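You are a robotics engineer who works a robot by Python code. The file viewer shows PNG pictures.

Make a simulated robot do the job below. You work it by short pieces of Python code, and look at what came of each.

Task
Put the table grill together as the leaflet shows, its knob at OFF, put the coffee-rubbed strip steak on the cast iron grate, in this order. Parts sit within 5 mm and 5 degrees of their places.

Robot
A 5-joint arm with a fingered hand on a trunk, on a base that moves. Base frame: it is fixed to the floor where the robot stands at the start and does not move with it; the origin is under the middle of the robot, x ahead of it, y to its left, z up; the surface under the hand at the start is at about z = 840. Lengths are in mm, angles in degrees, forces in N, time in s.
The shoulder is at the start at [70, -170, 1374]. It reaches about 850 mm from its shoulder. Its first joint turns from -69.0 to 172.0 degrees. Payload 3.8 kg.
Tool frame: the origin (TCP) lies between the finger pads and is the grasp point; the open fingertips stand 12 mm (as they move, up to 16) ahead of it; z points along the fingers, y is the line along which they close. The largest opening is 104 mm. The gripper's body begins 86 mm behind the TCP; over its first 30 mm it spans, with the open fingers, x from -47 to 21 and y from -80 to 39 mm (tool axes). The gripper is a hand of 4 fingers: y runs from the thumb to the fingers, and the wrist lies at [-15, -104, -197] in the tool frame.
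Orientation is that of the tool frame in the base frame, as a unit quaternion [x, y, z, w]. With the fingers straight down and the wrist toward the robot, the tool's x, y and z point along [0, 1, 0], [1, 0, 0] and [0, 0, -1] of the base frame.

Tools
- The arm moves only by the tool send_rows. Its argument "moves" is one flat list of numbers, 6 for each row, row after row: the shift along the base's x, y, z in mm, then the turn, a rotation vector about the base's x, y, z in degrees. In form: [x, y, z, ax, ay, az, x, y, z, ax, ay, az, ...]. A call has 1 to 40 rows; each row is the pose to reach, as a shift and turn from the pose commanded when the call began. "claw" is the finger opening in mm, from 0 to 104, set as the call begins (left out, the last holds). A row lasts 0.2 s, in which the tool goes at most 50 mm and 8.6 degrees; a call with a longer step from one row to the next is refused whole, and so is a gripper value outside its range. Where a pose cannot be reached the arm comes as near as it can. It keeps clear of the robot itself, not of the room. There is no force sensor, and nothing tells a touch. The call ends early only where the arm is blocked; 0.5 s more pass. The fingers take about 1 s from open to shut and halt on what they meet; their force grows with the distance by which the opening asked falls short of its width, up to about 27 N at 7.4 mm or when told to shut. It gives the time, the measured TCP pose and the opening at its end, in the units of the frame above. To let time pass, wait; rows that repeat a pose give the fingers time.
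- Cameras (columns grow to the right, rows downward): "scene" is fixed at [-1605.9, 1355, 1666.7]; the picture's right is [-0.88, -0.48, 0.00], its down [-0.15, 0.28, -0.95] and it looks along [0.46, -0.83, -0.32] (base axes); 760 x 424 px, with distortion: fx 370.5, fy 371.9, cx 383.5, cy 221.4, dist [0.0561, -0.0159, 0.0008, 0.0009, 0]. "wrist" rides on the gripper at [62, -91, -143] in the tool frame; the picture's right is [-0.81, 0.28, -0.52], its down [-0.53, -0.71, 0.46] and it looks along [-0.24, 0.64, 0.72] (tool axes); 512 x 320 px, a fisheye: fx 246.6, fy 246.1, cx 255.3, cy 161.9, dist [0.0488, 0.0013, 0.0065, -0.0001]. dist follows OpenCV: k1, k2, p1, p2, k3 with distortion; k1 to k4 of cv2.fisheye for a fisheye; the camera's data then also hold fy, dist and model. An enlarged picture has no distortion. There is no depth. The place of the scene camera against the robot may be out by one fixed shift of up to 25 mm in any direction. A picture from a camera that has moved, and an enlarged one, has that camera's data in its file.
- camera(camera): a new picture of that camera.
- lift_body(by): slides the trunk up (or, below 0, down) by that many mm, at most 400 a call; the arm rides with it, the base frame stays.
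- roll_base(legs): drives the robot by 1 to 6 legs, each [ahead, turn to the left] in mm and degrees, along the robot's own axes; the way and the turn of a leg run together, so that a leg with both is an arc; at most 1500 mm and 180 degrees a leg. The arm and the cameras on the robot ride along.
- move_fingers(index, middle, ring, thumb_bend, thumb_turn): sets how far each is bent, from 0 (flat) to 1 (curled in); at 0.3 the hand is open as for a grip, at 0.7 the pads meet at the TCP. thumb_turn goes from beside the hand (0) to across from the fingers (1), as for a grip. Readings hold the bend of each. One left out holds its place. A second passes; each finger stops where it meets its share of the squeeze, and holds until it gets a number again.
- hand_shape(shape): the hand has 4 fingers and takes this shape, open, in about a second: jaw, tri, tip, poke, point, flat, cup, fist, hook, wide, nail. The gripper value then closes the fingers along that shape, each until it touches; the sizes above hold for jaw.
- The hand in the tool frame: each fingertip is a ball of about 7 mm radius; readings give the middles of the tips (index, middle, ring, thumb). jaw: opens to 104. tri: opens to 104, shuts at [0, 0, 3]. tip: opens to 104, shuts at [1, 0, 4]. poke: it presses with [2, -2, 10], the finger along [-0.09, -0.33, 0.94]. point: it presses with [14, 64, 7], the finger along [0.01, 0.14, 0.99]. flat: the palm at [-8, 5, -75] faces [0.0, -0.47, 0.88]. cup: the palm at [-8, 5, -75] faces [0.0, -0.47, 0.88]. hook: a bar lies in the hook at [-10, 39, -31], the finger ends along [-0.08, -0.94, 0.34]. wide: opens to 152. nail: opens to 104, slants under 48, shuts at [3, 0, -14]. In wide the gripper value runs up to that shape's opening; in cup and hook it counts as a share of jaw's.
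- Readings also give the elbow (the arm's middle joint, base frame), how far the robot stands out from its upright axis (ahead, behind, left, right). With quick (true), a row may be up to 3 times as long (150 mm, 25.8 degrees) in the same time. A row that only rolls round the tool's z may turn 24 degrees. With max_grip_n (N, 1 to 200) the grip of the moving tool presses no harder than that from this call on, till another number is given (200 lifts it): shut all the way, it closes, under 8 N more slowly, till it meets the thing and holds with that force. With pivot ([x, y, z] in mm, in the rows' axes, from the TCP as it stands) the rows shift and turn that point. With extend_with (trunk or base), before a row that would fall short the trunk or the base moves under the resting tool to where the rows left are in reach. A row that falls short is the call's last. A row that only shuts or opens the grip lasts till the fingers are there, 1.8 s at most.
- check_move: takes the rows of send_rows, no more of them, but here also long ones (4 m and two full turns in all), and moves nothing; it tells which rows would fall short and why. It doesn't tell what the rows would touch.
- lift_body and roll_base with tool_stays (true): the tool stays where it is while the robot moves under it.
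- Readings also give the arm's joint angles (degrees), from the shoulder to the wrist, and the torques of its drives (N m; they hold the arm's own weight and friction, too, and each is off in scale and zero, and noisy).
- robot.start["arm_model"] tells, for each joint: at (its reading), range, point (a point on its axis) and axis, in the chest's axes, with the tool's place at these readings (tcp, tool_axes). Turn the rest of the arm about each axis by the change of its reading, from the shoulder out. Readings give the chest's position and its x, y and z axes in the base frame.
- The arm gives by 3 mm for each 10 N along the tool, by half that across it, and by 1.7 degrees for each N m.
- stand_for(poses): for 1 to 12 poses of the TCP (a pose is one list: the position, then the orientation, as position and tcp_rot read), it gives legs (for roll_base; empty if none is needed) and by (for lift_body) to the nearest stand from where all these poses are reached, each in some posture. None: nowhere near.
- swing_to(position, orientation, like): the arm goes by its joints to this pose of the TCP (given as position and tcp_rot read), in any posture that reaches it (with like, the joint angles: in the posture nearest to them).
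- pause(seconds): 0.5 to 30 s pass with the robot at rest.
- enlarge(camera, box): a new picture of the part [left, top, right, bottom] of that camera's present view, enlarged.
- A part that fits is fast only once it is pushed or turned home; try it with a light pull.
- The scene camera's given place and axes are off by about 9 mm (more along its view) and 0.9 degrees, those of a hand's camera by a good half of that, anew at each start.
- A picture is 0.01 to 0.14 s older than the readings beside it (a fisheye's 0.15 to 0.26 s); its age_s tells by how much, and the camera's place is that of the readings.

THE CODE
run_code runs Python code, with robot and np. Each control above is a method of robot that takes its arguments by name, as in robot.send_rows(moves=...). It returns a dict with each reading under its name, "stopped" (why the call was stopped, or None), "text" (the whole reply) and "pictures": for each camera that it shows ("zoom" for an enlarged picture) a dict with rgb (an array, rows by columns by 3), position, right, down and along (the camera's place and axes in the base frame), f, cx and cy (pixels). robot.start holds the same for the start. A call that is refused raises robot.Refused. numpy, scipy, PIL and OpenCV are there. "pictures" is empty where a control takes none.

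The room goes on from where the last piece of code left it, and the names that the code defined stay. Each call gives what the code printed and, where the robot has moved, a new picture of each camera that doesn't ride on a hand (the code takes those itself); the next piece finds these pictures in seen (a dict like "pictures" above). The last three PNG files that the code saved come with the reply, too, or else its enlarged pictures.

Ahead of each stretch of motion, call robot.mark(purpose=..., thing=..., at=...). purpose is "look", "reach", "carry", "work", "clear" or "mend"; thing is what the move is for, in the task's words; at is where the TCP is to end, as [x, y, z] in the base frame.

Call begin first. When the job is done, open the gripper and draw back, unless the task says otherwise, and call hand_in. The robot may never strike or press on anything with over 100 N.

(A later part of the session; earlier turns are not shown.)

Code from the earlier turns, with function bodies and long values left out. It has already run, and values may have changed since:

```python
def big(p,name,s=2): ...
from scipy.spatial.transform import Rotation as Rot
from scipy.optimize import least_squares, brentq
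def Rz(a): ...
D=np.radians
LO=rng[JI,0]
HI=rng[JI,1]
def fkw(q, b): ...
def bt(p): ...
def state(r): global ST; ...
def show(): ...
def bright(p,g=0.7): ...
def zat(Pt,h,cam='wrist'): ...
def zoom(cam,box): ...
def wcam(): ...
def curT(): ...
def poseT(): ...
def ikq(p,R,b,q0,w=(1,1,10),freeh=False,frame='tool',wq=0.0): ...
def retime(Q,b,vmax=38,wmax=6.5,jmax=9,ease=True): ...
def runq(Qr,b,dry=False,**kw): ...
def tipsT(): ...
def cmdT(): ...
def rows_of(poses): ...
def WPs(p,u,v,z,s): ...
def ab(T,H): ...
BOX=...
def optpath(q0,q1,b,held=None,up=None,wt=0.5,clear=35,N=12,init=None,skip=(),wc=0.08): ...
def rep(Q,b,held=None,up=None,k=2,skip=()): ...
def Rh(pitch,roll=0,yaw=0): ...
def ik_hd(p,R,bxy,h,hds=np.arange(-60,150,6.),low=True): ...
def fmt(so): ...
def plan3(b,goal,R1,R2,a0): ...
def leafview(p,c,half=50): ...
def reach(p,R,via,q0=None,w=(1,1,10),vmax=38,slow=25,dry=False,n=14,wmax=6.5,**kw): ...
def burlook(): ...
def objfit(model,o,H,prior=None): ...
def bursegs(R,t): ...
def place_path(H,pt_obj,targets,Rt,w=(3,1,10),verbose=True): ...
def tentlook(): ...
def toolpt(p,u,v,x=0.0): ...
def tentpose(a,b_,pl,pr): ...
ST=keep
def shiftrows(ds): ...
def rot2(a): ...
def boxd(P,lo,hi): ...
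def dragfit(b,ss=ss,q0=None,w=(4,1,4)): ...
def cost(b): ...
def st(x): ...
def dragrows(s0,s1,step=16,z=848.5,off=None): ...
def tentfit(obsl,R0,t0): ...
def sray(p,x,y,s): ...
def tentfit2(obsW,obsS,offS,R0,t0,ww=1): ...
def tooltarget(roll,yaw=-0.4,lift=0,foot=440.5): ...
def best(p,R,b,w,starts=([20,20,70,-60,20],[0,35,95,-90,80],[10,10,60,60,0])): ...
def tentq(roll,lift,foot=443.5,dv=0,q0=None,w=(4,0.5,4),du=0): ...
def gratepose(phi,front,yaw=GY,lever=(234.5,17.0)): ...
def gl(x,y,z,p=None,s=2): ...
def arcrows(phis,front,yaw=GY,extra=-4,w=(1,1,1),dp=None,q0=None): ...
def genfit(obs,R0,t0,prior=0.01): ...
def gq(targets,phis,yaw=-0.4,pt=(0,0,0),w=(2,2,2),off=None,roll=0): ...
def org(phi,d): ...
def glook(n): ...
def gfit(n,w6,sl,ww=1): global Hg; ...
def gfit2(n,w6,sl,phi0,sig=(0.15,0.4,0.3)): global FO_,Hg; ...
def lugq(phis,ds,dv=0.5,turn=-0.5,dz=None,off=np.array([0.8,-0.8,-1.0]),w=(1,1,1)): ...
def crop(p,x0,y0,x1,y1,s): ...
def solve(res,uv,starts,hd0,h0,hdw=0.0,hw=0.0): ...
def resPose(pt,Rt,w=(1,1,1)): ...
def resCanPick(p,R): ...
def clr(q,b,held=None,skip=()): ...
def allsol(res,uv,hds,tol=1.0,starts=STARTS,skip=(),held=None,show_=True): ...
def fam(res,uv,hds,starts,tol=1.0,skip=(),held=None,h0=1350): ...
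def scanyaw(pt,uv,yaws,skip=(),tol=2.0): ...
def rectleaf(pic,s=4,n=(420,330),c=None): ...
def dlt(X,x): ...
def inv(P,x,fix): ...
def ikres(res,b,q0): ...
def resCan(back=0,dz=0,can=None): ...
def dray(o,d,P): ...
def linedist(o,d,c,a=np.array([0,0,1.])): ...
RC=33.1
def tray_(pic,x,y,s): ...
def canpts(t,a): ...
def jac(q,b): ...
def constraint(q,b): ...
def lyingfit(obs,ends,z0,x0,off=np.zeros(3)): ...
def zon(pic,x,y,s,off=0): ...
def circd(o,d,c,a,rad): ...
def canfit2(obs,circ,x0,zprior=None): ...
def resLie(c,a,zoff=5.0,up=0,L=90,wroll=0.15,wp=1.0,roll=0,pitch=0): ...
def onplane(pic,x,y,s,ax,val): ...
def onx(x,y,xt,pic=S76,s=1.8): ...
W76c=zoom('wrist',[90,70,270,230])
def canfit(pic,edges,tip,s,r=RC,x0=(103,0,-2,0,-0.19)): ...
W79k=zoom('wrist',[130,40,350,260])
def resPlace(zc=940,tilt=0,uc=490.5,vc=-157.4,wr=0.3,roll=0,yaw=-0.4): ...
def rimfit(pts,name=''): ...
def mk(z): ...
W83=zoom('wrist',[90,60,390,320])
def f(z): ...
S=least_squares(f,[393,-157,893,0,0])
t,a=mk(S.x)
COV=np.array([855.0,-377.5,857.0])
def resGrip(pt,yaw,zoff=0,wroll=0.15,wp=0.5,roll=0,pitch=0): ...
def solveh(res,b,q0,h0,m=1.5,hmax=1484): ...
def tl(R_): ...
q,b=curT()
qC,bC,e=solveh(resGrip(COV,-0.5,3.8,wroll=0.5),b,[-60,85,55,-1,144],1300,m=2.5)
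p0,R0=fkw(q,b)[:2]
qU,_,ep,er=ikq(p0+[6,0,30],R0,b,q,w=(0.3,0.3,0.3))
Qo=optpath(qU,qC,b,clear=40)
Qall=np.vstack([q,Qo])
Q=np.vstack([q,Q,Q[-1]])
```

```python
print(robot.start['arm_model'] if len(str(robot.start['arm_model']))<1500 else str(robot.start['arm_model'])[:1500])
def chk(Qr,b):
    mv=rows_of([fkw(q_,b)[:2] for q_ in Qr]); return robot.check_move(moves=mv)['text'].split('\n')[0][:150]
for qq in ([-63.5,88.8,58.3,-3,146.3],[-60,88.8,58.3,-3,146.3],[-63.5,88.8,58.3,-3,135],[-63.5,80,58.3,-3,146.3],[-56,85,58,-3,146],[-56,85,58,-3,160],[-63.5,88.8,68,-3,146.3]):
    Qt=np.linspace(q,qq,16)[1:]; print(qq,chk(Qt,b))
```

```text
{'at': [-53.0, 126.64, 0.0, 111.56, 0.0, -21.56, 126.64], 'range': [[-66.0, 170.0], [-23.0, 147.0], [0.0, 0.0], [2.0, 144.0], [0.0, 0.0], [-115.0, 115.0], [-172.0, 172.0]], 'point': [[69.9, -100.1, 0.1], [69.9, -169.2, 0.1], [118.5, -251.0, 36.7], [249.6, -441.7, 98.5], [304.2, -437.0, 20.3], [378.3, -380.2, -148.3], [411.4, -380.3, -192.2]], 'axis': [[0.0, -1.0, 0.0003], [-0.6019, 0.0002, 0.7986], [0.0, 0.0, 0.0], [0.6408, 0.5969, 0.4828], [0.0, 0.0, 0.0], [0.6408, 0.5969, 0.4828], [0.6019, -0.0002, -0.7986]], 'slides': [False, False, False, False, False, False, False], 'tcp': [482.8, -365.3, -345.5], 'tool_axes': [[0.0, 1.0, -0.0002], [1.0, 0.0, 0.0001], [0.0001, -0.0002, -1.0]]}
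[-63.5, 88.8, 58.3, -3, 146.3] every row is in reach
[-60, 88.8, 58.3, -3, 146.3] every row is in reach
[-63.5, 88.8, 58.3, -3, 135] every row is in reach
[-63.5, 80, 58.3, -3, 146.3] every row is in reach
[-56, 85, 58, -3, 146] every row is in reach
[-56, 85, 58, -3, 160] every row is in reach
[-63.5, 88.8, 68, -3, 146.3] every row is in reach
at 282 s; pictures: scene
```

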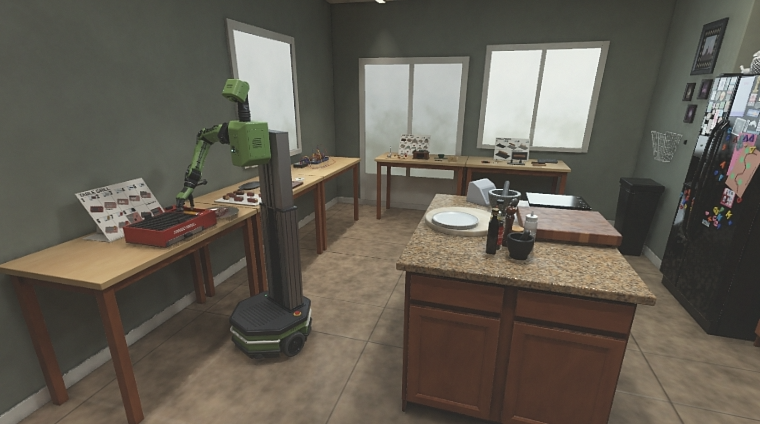

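```python
robot.mark(purpose="clear",thing="gas cartridge",at=bt([498,-157,1000]).tolist())
r=state(robot.lift_body(by=55)); show()
W84=zoom('wrist',[70,100,330,320]); big(bright(W84,0.6),'b.png',2.5)
q,b=curT()
qC,bC,e=solveh(resGrip(COV,-0.5,3.8,wroll=0.5),b,[-60,85,55,-1,144],1300,m=3); print(qC,bC,e,tl(fkw(qC,bC)[1]))
BOX['wall']=([938,-3000,0],[1100,3000,2500])
Qo=optpath(q,qC,b,clear=40); Q=retime(Qo,b,vmax=42,wmax=7.5,jmax=12); Q=np.vstack([Q,Q[-1]]); rep(Q,b,k=2)
robot.mark(purpose="reach",thing="bay cover",at=bt([855,-377.5,861]).tolist())
ok=runq(Q,b,claw=46,max_grip_n=200)
W85=zat([855,-377,860],70); big(bright(W85,0.6),'a.png',2.5)
```

```text
t 282.7 stopped None | tcp(table) [ 499.2 -156.2  995.9] w 70.1 | base(table) [  45.6 -267.7 1459.6] hd 64.04 | q [-56.8  82.4 115.4 -12.1  61.5] | model err [ 0.7 -1.3 -1.1] [-0.  0.  0.]
[-63.   88.2  58.8  -3.6 145.5] [np.float64(45.64381156444156), np.float64(-267.7295136249826), np.float64(64.04360587053412), np.float64(1281.6980658421533)] 3.685815622470431 roll 5.0 pitch 5.3
[-56, 83, 113, -12, 65] [519, -159, 993] clr 42(0) self 224 tilt 2
[-55, 86, 104, -11, 79] [593, -172, 990] clr 38(0) self 275 tilt 3
[-57, 86, 96, -11, 91] [641, -210, 979] clr 41(1) self 318 tilt 4
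[-60, 86, 88, -9, 103] [676, -260, 968] clr 40(4) self 339 tilt 6
[-62, 85, 80, -8, 116] [722, -306, 970] clr 47(3) self 338 tilt 5
[-63, 86, 71, -6, 129] [780, -341, 992] clr 83(4) self 340 tilt 2
[-63, 88, 61, -4, 142] [840, -371, 1028] clr 32(3) self 343 tilt 5
[-63, 88, 59, -4, 146] [855, -378, 1039] clr 19(3) self 344 tilt 7
t 285.7 stopped None | tcp(table) [ 802.9 -354.5 1004. ] w 46.3 | base(table) [  45.4 -267.7 1459.9] hd 64.04 | q [-62.6  86.7  66.6  -4.7 133.5] | model err [ 0.3 -0.4  0.1] [ 0.1 -0.   0. ]
at 286 s; pictures: scene, b.png, a.png
```

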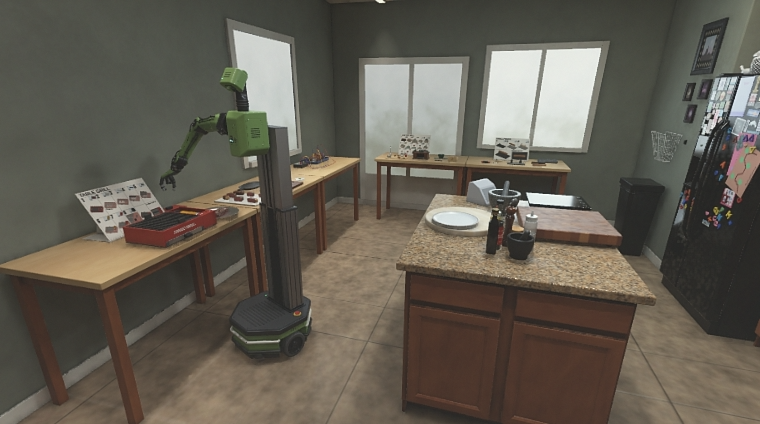

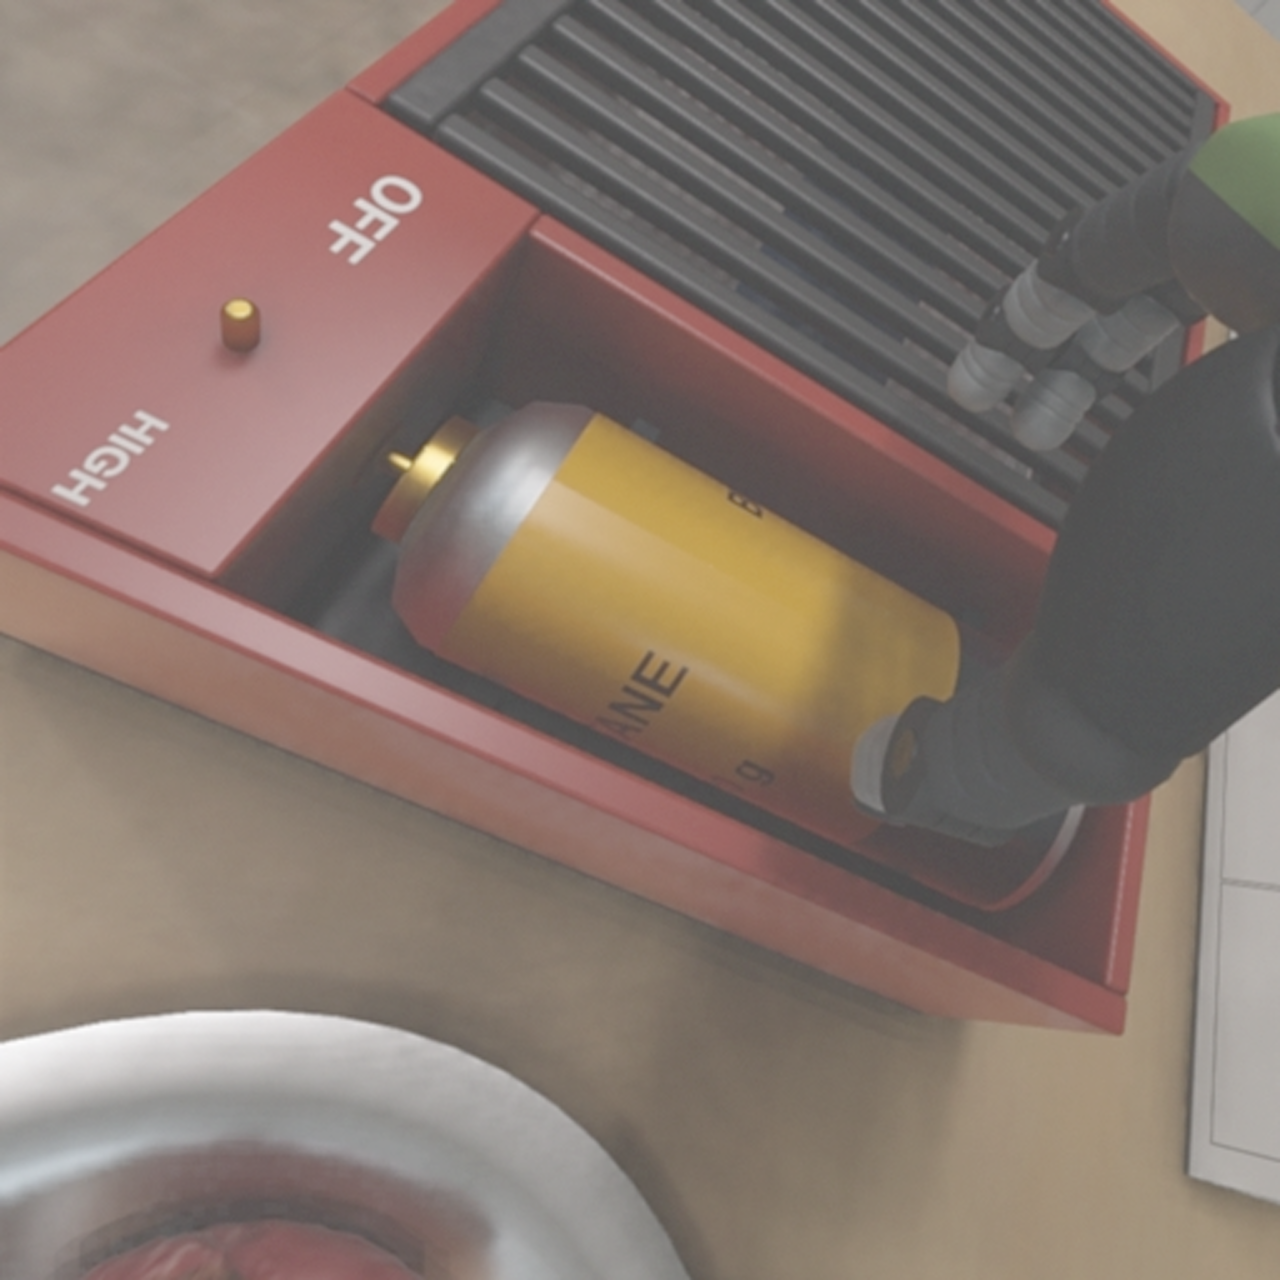

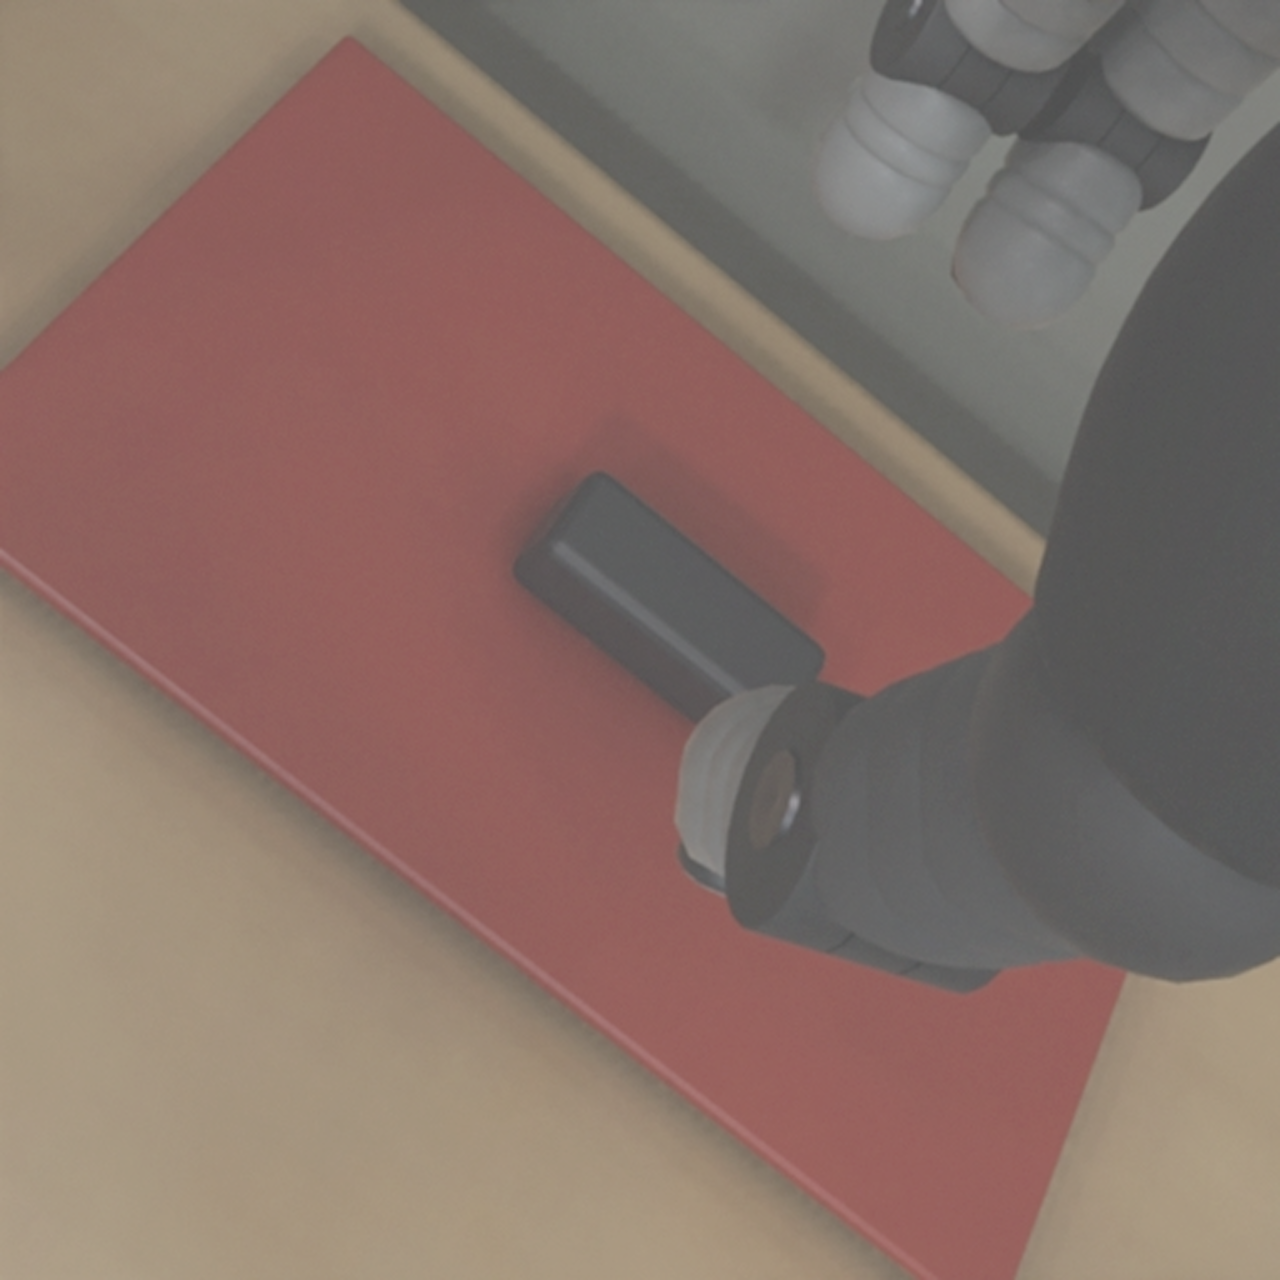

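```python
print(ST['text'][:900])
q,b=curT()
for qq in (q,q+(qC-q)*0.5,qC):
    J=jac(qq,b)*np.array([1,1,1,5,5,5])[:,None]; print(np.linalg.svd(J)[1].round(2).tolist())
for n in (2,3,5,8): print(n,chk(np.linspace(q,qC,n+1)[1:],b))
```

```text
time_s: 285.7
position: [862.1, -164.8, 1004.0]
tcp_rot: [0.546, 0.838, 0.009, -0.011]
width: 46.3
shape: tri
bend: [0.52, 0.52, 0.95, 0.52, 1.0]
fingertips: [[8.5, 29.7, 4.0], [-9.4, 29.9, 4.4], [-24.8, -7.4, -55.1], [0.4, -31.1, 2.5]]
joint angles: [-62.6, 86.7, 0.0, 66.6, 0.0, -4.7, 133.5]
joint torques: [3.47, 6.34, -1.15, -1.55, 0.1, -0.39, 0.03]
elbow: [614.2, -297.1, 1425.6]
out of reach, approached as far as the arm can: row 12 (row 12: the arm can't take that pose from this posture; short by 10.0 mm and 2.0 degrees)
joints allow a turn about the tool's z of: [0.0, -10.0]
trunk travel left (down, up): [-913.0, 27.0]
robot x, y, heading: [98.5, -248.8, 77.0]
stands out: [300.0, 272.0, 309.0, 783.0]
chest position: [104.4, -250.6, 1459.9]
chest axes: [[0.2243, 0.9745, 0.0001], [-0.9745, 0.2243, 0.0001], [0.0001, -0.0002, 1.0]]
[13.83, 11.79, 6.96, 2.13, 1.33]
[14.01, 11.79, 6.98, 2.14, 1.27]
[14.2, 11.78, 7.0, 2.14, 1.21]
2 every row is in reach
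3 every row is in reach
5 every row is in reach
8 every row is in reach
at 286 s; pictures: scene
```

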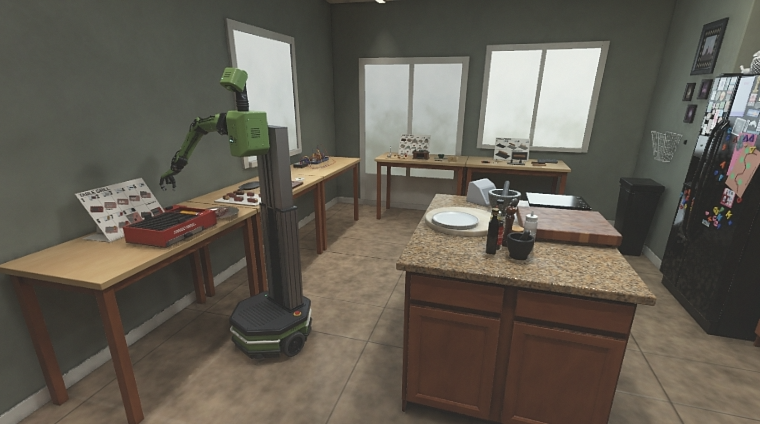

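```python
for n,x,y,z in [('BL',350,35,848),('front edge',0,553,848),('front edge',930,1278,848),('right edge',1014,1278,848),('right edge',1127,975,848),('back edge',1030,598,848),('left edge',0,372,848),('h BL',598,470,867),('h BR',827,655,867),('h FL',553,546,867),('h base FL',512,570,848)]: print(n,WPs(W85,x,y,z,2.5))
# heights by two views
def tri2(obs):
    A=np.zeros((3,3)); B=np.zeros(3)
    for pic,x,y,s in obs: o,d=sray(pic,x,y,s); M=np.eye(3)-np.outer(d,d); A+=M; B+=M@o
    return np.linalg.solve(A,B)
print('BL',tri2([(W85,350,35,2.5),(W76c,538,236,2.5),(W79k,176,38,2.5)]),'hBL',tri2([(W85,598,470,2.5),(W76c,703,529,2.5),(W79k,361,313,2.5)]),'hBR',tri2([(W85,827,655,2.5),(W76c,879,680,2.5),(W79k,549,475,2.5)]))
```

```text
BL [ 906.9 -274.7  848. ]
front edge [ 799.9 -292.1  848. ]
front edge [ 799.2 -468.9  848. ]
right edge [ 806.8 -482.1  848. ]
right edge [ 858.9 -482.6  848. ]
back edge [ 906.5 -437.2  848. ]
left edge [ 820.4 -273.8  848. ]
h BL [ 859.7 -353.6  867. ]
h BR [ 859.7 -401.7  867. ]
h FL [ 844.5 -354.6  867. ]
h base FL [ 846.5 -354.1  848. ]
BL [ 905.7 -275.2  850.9] hBL [ 860.1 -353.8  867.6] hBR [ 859.2 -401.2  868.6]
at 286 s; pictures: none, as the robot has not moved
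```

```python
LO_real=LO.copy(); LO=LO.copy(); LO[0]=-63.0
COV=np.array([853.0,-378.0,859.3])
q,b=curT()
qC,bC,e=solveh(resGrip(COV,-0.3,3.8,wroll=0.5),b,[-60,85,55,-1,144],1300,m=1.5); print(qC,bC,e,tl(fkw(qC,bC)[1]))
Q=retime(np.linspace(q,qC,5),b,vmax=30); Q=np.vstack([Q,Q[-1]])
ok=runq(Q,b)
q,b=curT(); p,R=poseT(); print(p+R@[0,0,3.8],tl(R),cmdT())
if np.linalg.norm((p+R@[0,0,3.8]-COV)[:2])<4:
    r=state(robot.lift_body(by=float(COV[2]+6-(p+R@[0,0,3.8])[2]))); r=state(robot.pause(seconds=0.5)); show(); print(tipsT())
W86=zoom('wrist',[200,140,310,250]); big(bright(W86,0.55),'a.png',2.5)
S86=zat([853,-378,880],12,'scene'); big(bright(S86,0.6),'s.png',2)
```

```text
[-61.5  87.   59.2  -4.3 143.6] [np.float64(45.351500545006), np.float64(-267.66202830867945), np.float64(64.03802205237251), np.float64(1286.4345957971402)] 3.918541367585984 roll 5.5 pitch 5.5
t 287.0 stopped None | tcp(table) [ 853.7 -379.8 1037.8] w 46.3 | base(table) [  44.4 -267.  1461.1] hd 64.04 | q [-60.7  86.3  59.1  -4.5 142.7] | model err [-1.9 -0.4 -0.7] [-0.   0.1 -0. ]
[ 854.  -379.4 1034. ] roll 5.9 pitch 5.6 [ 852.5 -378.5 1036.6]
t 290.0 stopped None | tcp(table) [ 852.1 -378.8  866.8] w 46.3 | base(table) [  44.9 -267.7 1291.2] hd 64.04 | q [-60.8  86.4  59.1  -4.5 142.7] | model err [ 0.6 -1.4  0.6] [-0.1  0.1 -0. ]
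[[ 882.  -370.   866.7]
 [ 882.4 -387.8  864.6]
 [ 839.3 -408.8  918.2]
 [ 821.5 -378.1  861.1]]
at 290 s; pictures: scene, a.png, s.png
```

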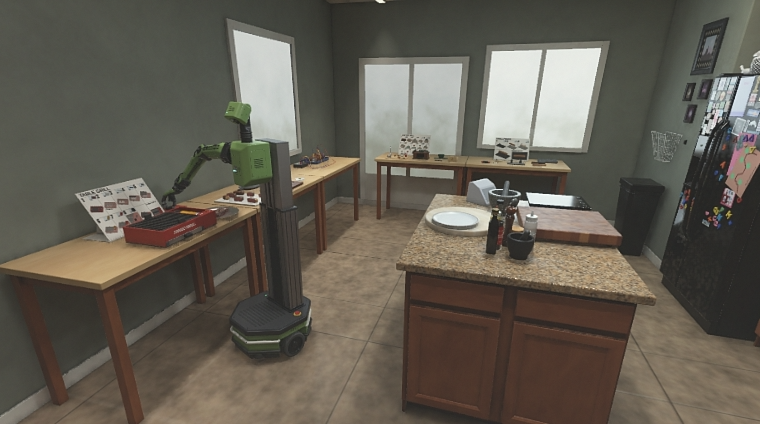

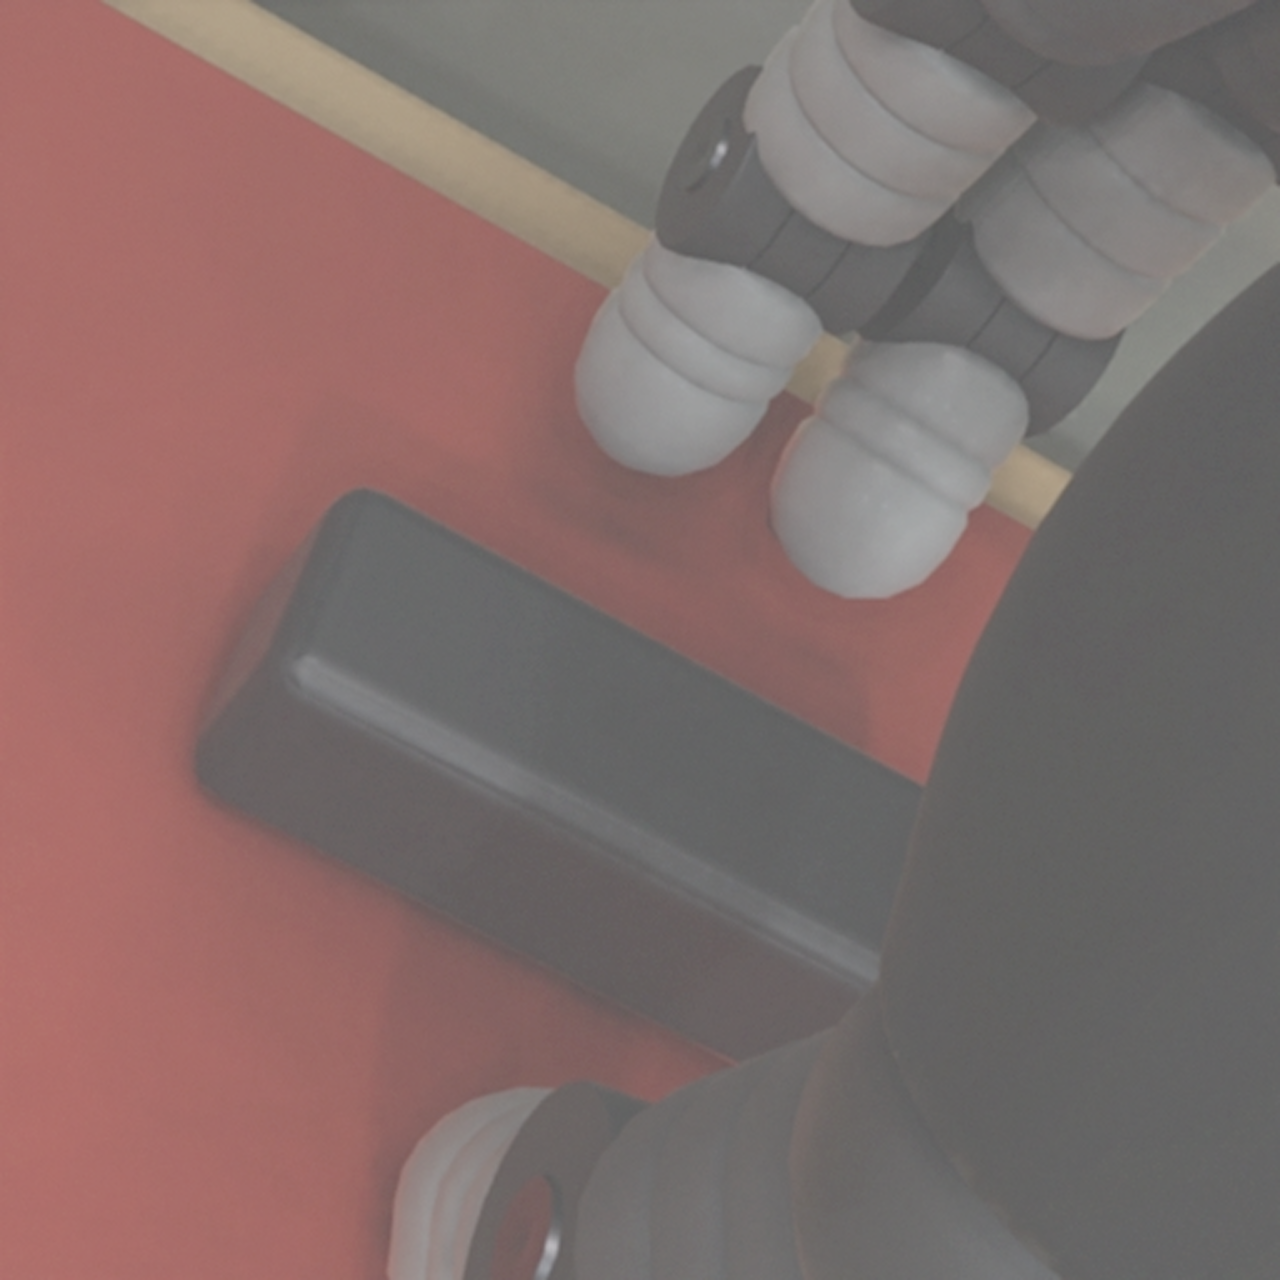

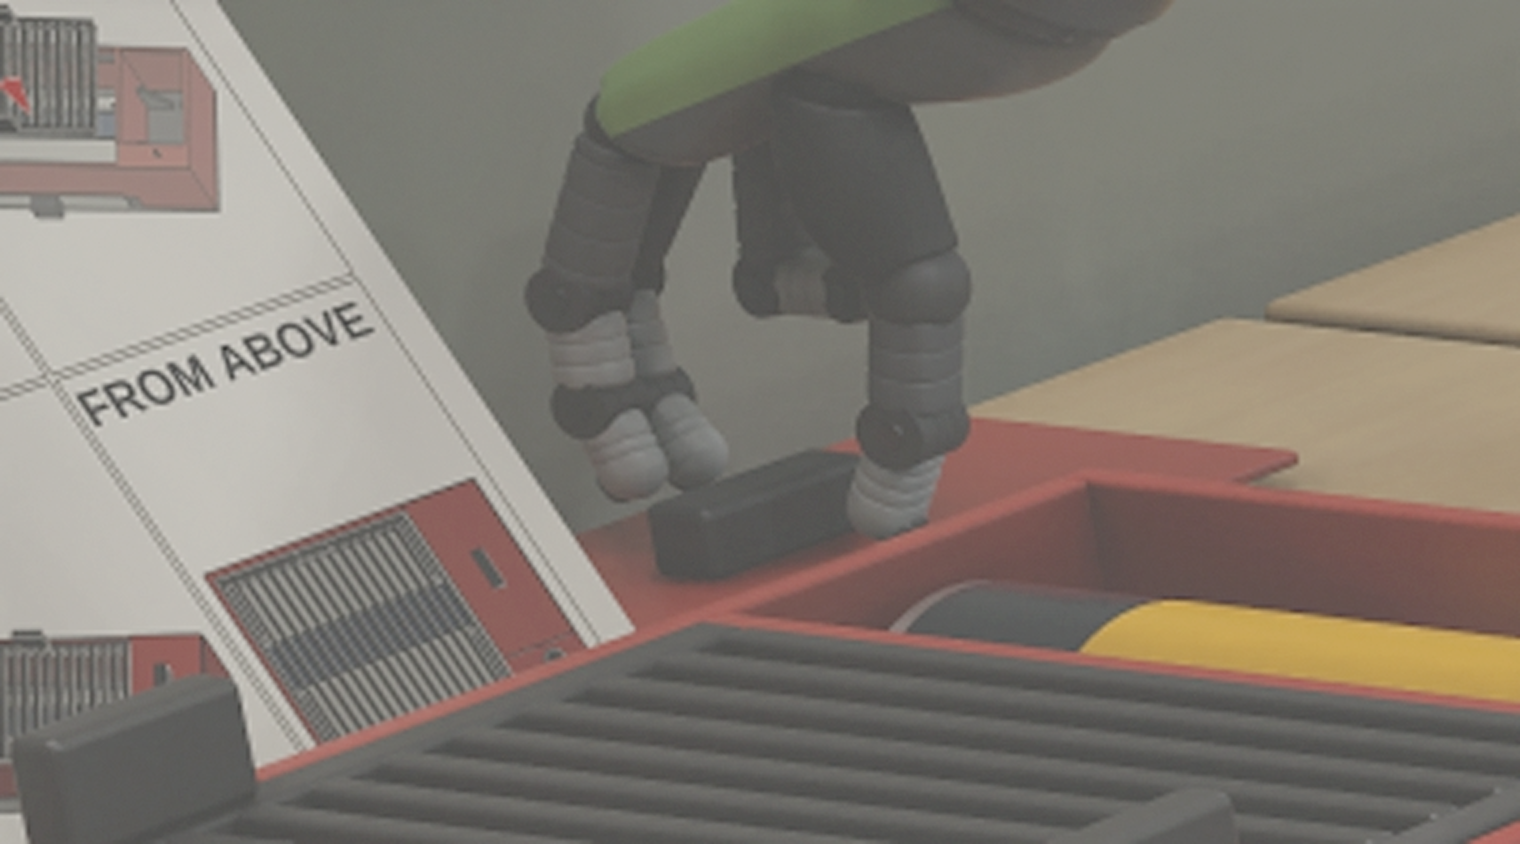

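```python
T=tipsT(); so=np.mean([dray(*sray(S86,x,y,2),T[i]) for i,(x,y) in zip((0,1,3),[(632,465),(697,455),(886,503)])],0); print('so',so)
def tri3(obs):
    A=np.zeros((3,3)); B=np.zeros(3)
    for pic,x,y,s,off in obs: o,d=sray(pic,x,y,s); M=np.eye(3)-np.outer(d,d); A+=M; B+=M@(o+off)
    return np.linalg.solve(A,B)
print('top FL',tri3([(W86,298,672,2.5,0),(S86,708,515,2,so)]),'top BL',tri3([(W86,355,492,2.5,0),(S86,653,506,2,so)]),'base FL',tri3([(W86,200,775,2.5,0),(S86,716,580,2,so)]))
for n,x,y,z in [('h BL',360,487,868),('h back',925,786,868),('h FL',298,672,867.5),('h front',878,970,867.5),('base',215,797,850),('base',735,1063,850),('back edge',100,0,850),('back edge',1038,528,850)]: print(n,WPs(W86,x,y,z,2.5))
print('wrist tips',[np.round(dray(*sray(W86,x,y,2.5),T[i]),1) for i,(x,y) in zip((0,1),[(668,383),(864,505)])])
```

```text
so [-1.4 -0.5 -2.4]
top FL [ 847.5 -353.5  863.3] top BL [ 861.4 -352.2  864.6] base FL [ 847.6 -352.7  847.9]
h BL [ 860.2 -351.4  868. ]
h back [ 860.6 -395.7  868. ]
h FL [ 845.3 -352.3  867.5]
h front [ 845.7 -395.   867.5]
base [ 845.9 -353.5  850. ]
base [ 845.8 -394.2  850. ]
back edge [ 906.7 -319.8  850. ]
back edge [ 906.8 -410.6  850. ]
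wrist tips [array([-0.9, -0.4, -0.8]), array([-1.2, -0.2, -1.1])]
at 290 s; pictures: none, as the robot has not moved
```

```python
r=state(robot.lift_body(by=-5)); show(); print(tipsT()[[0,1,3]])
r=state(robot.send_rows(moves=[0]*6*5,claw=0,max_grip_n=200)); show(); print(ST['fingertips'],ST['bend'])
W87=zoom('wrist',[90,60,350,320]); big(bright(W87,0.6),'b.png',2.5)
if ST['width']>6 and ST['fingertips'][0][1]<19 and ST['fingertips'][1][1]<19:
    robot.mark(purpose="carry",thing="bay cover",at=bt([494,-157,958]).tolist())
    r=state(robot.lift_body(by=25)); r=state(robot.pause(seconds=0.5)); show(); print(ST['fingertips'],ST['bend'])
W88=zoom('wrist',[90,60,350,320]); big(bright(W88,0.6),'a.png',2.5)
S88=zat([853,-378,890],14,'scene'); big(bright(S88,0.6),'s.png',2)
```

```text
t 290.7 stopped None | tcp(table) [ 852.4 -378.9  863.8] w 46.2 | base(table) [  43.4 -266.7 1287.7] hd 64.04 | q [-60.9  86.5  59.   -4.4 142.8] | model err [-0.9 -0.8  0.6] [0.  0.1 0. ]
[[ 882.3 -370.1  863.7]
 [ 882.7 -387.9  861.6]
 [ 821.7 -378.2  858.2]]
t 293.0 stopped None | tcp(table) [ 851.7 -380.3  862.8] w 12.7 | base(table) [  45.  -266.4 1287.2] hd 64.04 | q [-60.7  86.3  59.2  -4.6 142.6] | model err [0.1 1.6 0.2] [-0.1  0.1  0. ]
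[[9.4, 13.2, 3.3], [-5.1, 13.4, 4.0], [-24.7, -7.1, -61.7], [1.0, -13.8, 1.9]] [0.66, 0.65, 1.0, 0.64, 1.0]
t 294.5 stopped None | tcp(table) [ 852.  -378.5  887.6] w 12.6 | base(table) [  45.7 -266.8 1312.4] hd 64.04 | q [-60.8  86.3  59.2  -4.6 142.6] | model err [ 0.7 -1.4  0.2] [-0.1 -0.   0.1]
[[9.4, 13.2, 3.3], [-6.7, 12.2, 4.0], [-25.3, -4.4, -66.5], [1.5, -13.5, 2.5]] [0.66, 0.66, 1.0, 0.64, 1.0]
at 295 s; pictures: scene, b.png, a.png, s.png
```

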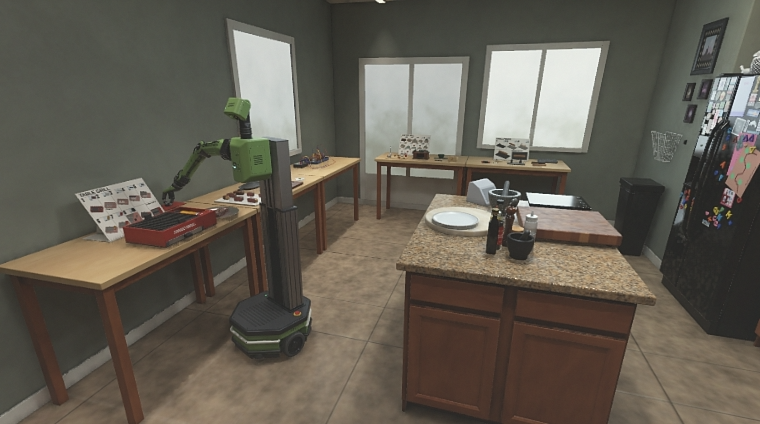

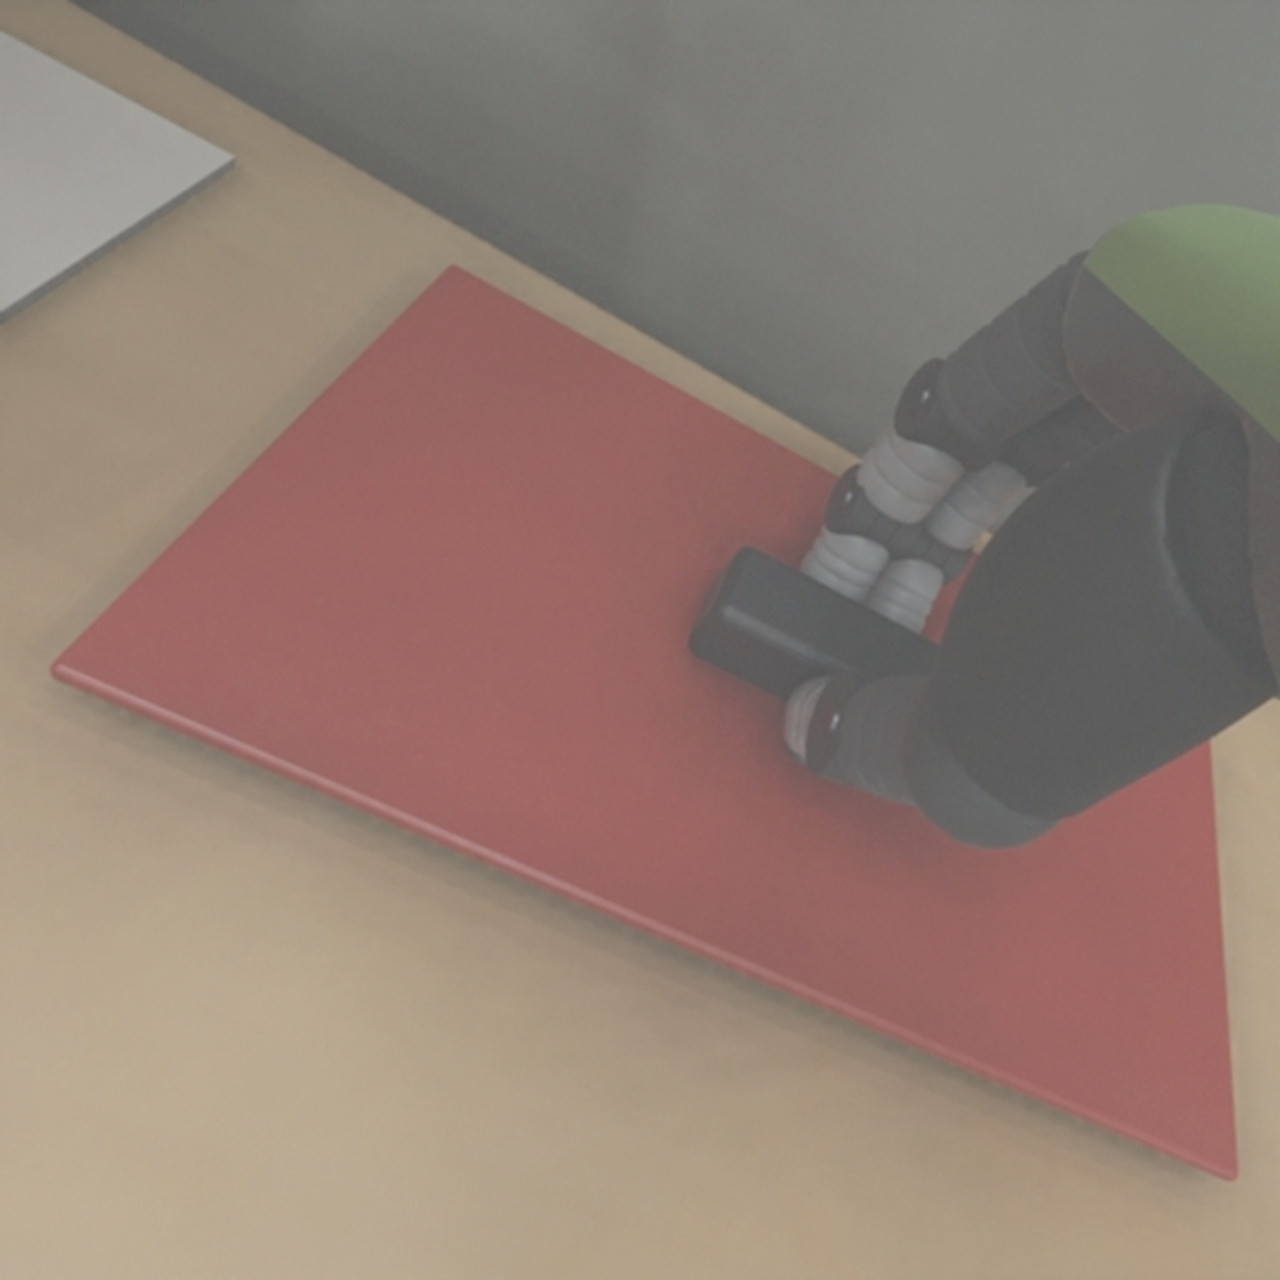

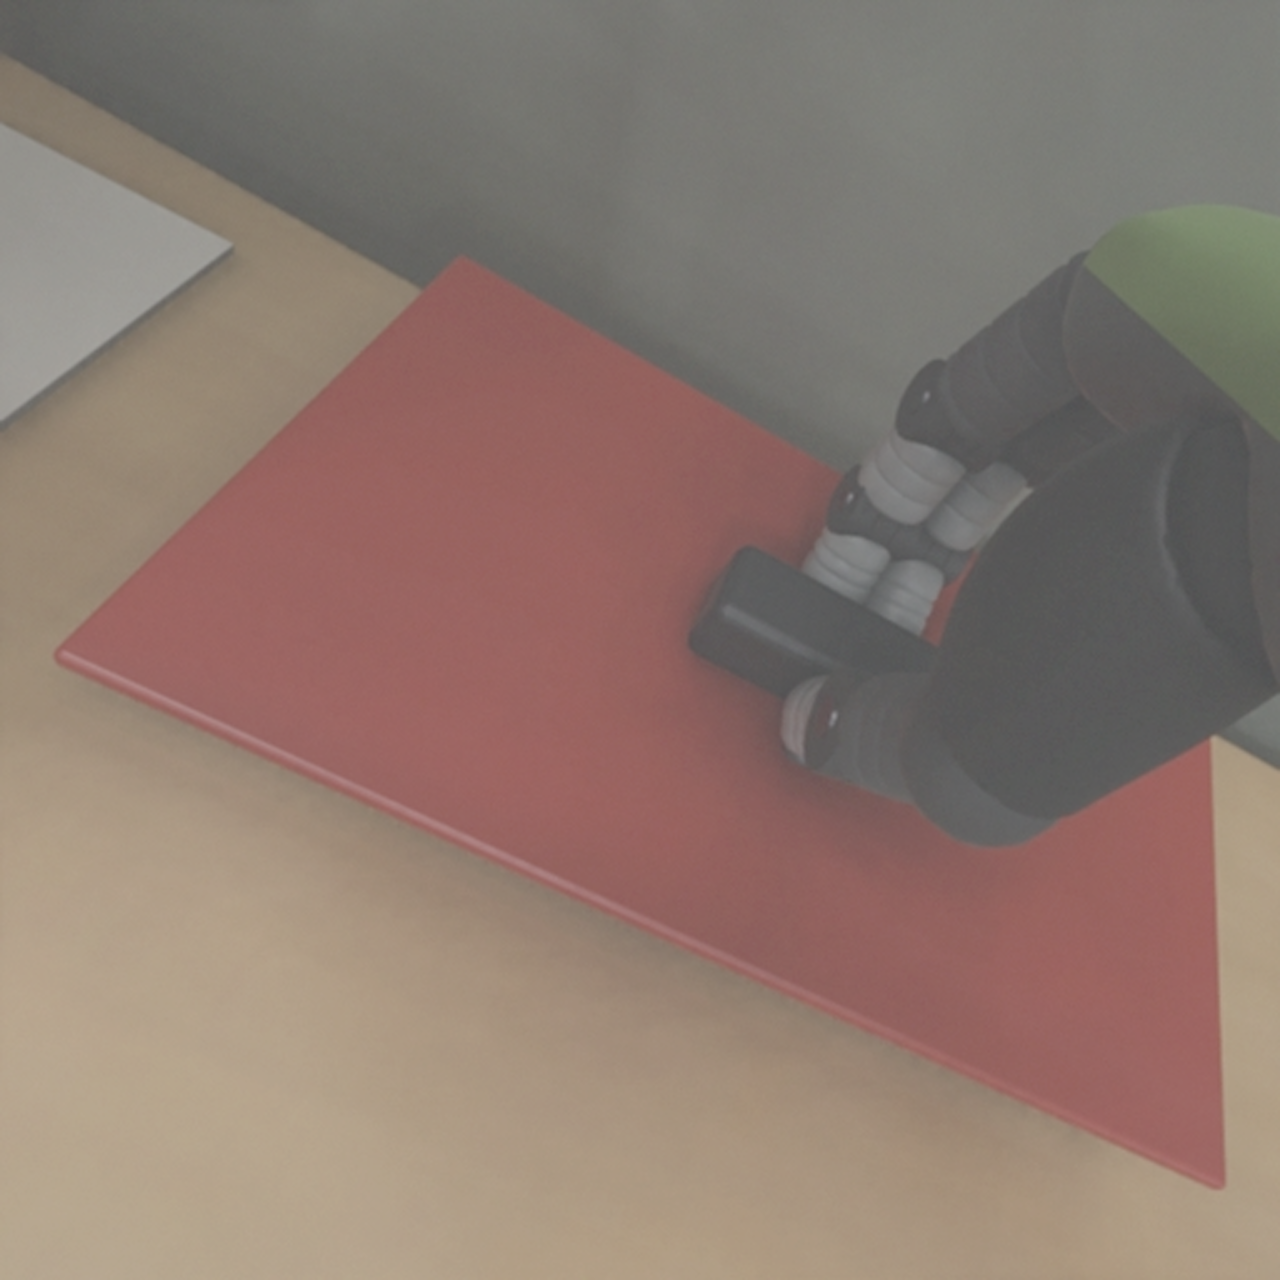

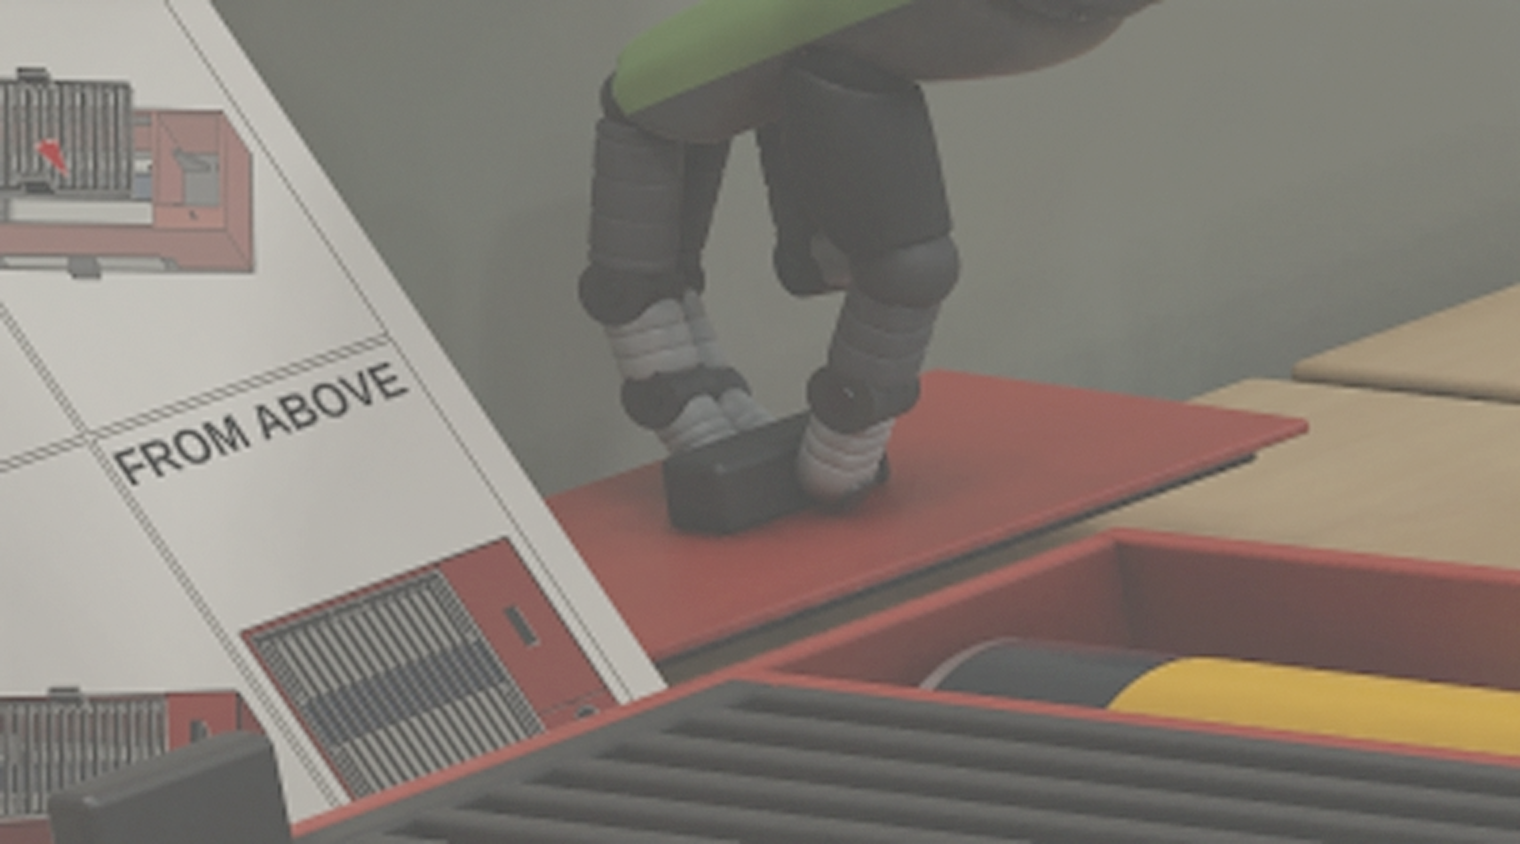

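```python
T=tipsT(); so=dray(*sray(S88,833,463,2),T[3]); print(so)
Z=np.zeros(3)
obs=[(W88,55,654,2.5,(-103.7,-53.2,-0.7),1,Z),(W88,463,256,2.5,(-103.7,53.2,-0.3),1,Z),(W88,1225,1188,2.5,(103.7,-53.2,-1.5),1,Z),(W88,749,546,2.5,(-23.5,7.5,17.3),0.5,Z),(W88,690,642,2.5,(-24,-8,0.5),0.5,Z),(S88,1308,423,2,(103.7,-53.2,-0.5),0.4,so),(S88,938,371,2,(103.7,53.2,0),0.4,so)]
Hc=genfit(obs,Rz(D(-90)),np.array([853,-378,873.]))
```

```text
[-0.8  0.  -2.3]
res [0.3 0.3 0.8 0.6 0.9 1.2 0.6] pos [ 852.  -375.4  875.2] ZYX [-89.7   1.6   0.6] | in tool [-89.6  -3.9  -5.3] [ -1.2   1.8 -12.6]
at 295 s; pictures: none, as the robot has not moved
```

```python
def resObj(H,pt,Rt,w=(0.5,0.5,2)):
    def res(p,R):
        Ro,to=ab((p,R),H); return np.r_[to-np.array(pt,float),Rot.from_matrix(Ro@Rt.T).as_rotvec(degrees=True)*np.array(w)]
    return res
HELD=np.array([Hc[0]@np.array([x,y,-4.])+Hc[1] for x in (-104,0,104) for y in (-53.5,53.5)])
q,b=curT()
qP,bP,e=solveh(resObj(Hc,[493,-156.5,943.6],Rz(D(-0.4))),b,[-57,80,110,1,62],1424); print(qP,bP,e,constraint(qP,bP).round(2).tolist())
b1=list(b); b1[3]=1480
upv=Hc[0]@np.array([0,0,1.])
Qo=optpath(q,qP,b1,held=HELD,up=upv,wt=0.5,clear=35); Q=retime(Qo,b1,vmax=30,wmax=5.5,jmax=8); rep(Q,b1,HELD,up=upv,k=2)
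```

```text
[-55.7  78.5 110.    0.   60.7] [np.float64(45.65139350039399), np.float64(-266.8075903558071), np.float64(64.03802205237251), np.float64(1424.5293383513163)] 1.3948732963780304e-13 [0.01, 0.44, -0.6, -0.69, 0.54, 0.47]
[-61, 85, 60, -4, 140] [841, -381, 1046] clr 32(3) self 339 tilt 1
[-61, 82, 64, -3, 130] [794, -384, 1012] clr 42(15) self 331 tilt 6
[-60, 80, 70, 0, 120] [748, -361, 988] clr 20(15) self 326 tilt 10
[-58, 78, 75, 1, 112] [711, -317, 980] clr 51(14) self 324 tilt 11
[-55, 78, 81, 2, 103] [680, -269, 981] clr 40(14) self 323 tilt 10
[-53, 78, 87, 2, 95] [645, -225, 988] clr 24(19) self 323 tilt 9
[-53, 78, 93, 2, 86] [609, -194, 995] clr 41(17) self 310 tilt 7
[-53, 78, 99, 1, 77] [575, -173, 1002] clr 41(17) self 281 tilt 4
[-54, 78, 105, 1, 68] [533, -161, 1007] clr 47(17) self 251 tilt 2
[-56, 79, 110, 0, 61] [496, -156, 1012] clr 53(15) self 227 tilt 0
at 295 s; pictures: none, as the robot has not moved
```

```python
HELD=np.array([Hc[0]@np.array([x,y,-6.])+Hc[1] for x in (-104,-52,0,52,104) for y in (-53.5,53.5)])
Qo=optpath(q,qP,b1,held=HELD,up=upv,wt=0.25,clear=55,N=16); Q=retime(Qo,b1,vmax=30,wmax=5.5,jmax=8); rep(Q,b1,HELD,up=upv,k=1)
```

```text
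[-61, 85, 59, -3, 140] [842, -386, 1047] clr 30(3) self 338 tilt 1
[-61, 83, 59, 1, 135] [821, -398, 1031] clr 48(4) self 333 tilt 4
[-61, 81, 59, 4, 129] [801, -406, 1019] clr 64(4) self 329 tilt 7
[-61, 80, 59, 8, 125] [782, -408, 1008] clr 64(15) self 327 tilt 9
[-61, 79, 60, 11, 120] [764, -403, 1001] clr 58(15) self 325 tilt 11
[-61, 79, 61, 14, 117] [746, -391, 995] clr 52(15) self 324 tilt 13
[-60, 79, 63, 16, 114] [731, -372, 993] clr 56(15) self 325 tilt 15
[-60, 79, 65, 19, 111] [715, -350, 992] clr 66(17) self 326 tilt 16
[-59, 80, 68, 20, 109] [699, -327, 993] clr 70(15) self 327 tilt 17
[-59, 80, 70, 22, 106] [682, -303, 995] clr 55(15) self 328 tilt 18
[-58, 81, 73, 23, 104] [665, -280, 998] clr 52(15) self 329 tilt 18
[-57, 81, 76, 24, 101] [648, -257, 1002] clr 46(23) self 331 tilt 19
[-56, 82, 79, 24, 99] [630, -235, 1008] clr 32(23) self 332 tilt 19
[-56, 83, 83, 24, 96] [613, -213, 1014] clr 48(23) self 334 tilt 19
[-55, 83, 86, 23, 92] [596, -193, 1020] clr 56(19) self 318 tilt 18
[-54, 83, 90, 21, 88] [581, -177, 1024] clr 56(21) self 307 tilt 16
[-54, 84, 93, 18, 83] [567, -164, 1025] clr 55(21) self 299 tilt 13
[-54, 83, 97, 14, 77] [552, -155, 1025] clr 56(21) self 285 tilt 9
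[-54, 82, 102, 9, 71] [535, -150, 1022] clr 56(20) self 264 tilt 5
[-55, 80, 108, 3, 64] [509, -152, 1015] clr 52(22) self 239 tilt 1
[-56, 79, 110, 0, 61] [496, -156, 1012] clr 51(15) self 227 tilt 0
at 295 s; pictures: none, as the robot has not moved
```

```python
r=state(robot.lift_body(by=float(1480-b[3]))); show()
q,b=curT(); Q2=np.vstack([Q,Q[-1],Q[-1]])
ok=runq(Q2,b); print(ST['fingertips'],ST['bend'])
W89=wcam(); big(bright(W89,0.7),'w.png',2)
W89k=zoom('wrist',[70,60,370,320]); big(bright(W89k,0.6),'a.png',2.5)
S89=zat([490,-157,975],20,'scene'); big(bright(S89,0.6),'s.png',2)
```

```text
t 297.0 stopped None | tcp(table) [ 853.3 -378.8 1055.4] w 12.7 | base(table) [  45.2 -266.7 1481.1] hd 64.04 | q [-60.8  86.3  59.1  -4.6 142.7] | model err [-0.4 -1.7  1.5] [-0.  -0.1  0. ]
t 301.7 stopped None | tcp(table) [ 496.  -154.5 1011.6] w 12.3 | base(table) [  44.8 -266.4 1481.2] hd 64.04 | q [-55.7  78.7 109.9   0.4  60.8] | model err [-0.8 -1.1  1.7] [-0.1 -0.1 -0.1]
[[8.9, 13.2, 3.4], [-7.1, 12.3, 3.8], [-25.3, -4.4, -66.5], [1.0, -13.5, 2.0]] [0.66, 0.66, 1.0, 0.64, 1.0]
at 302 s; pictures: scene, w.png, a.png, s.png
```

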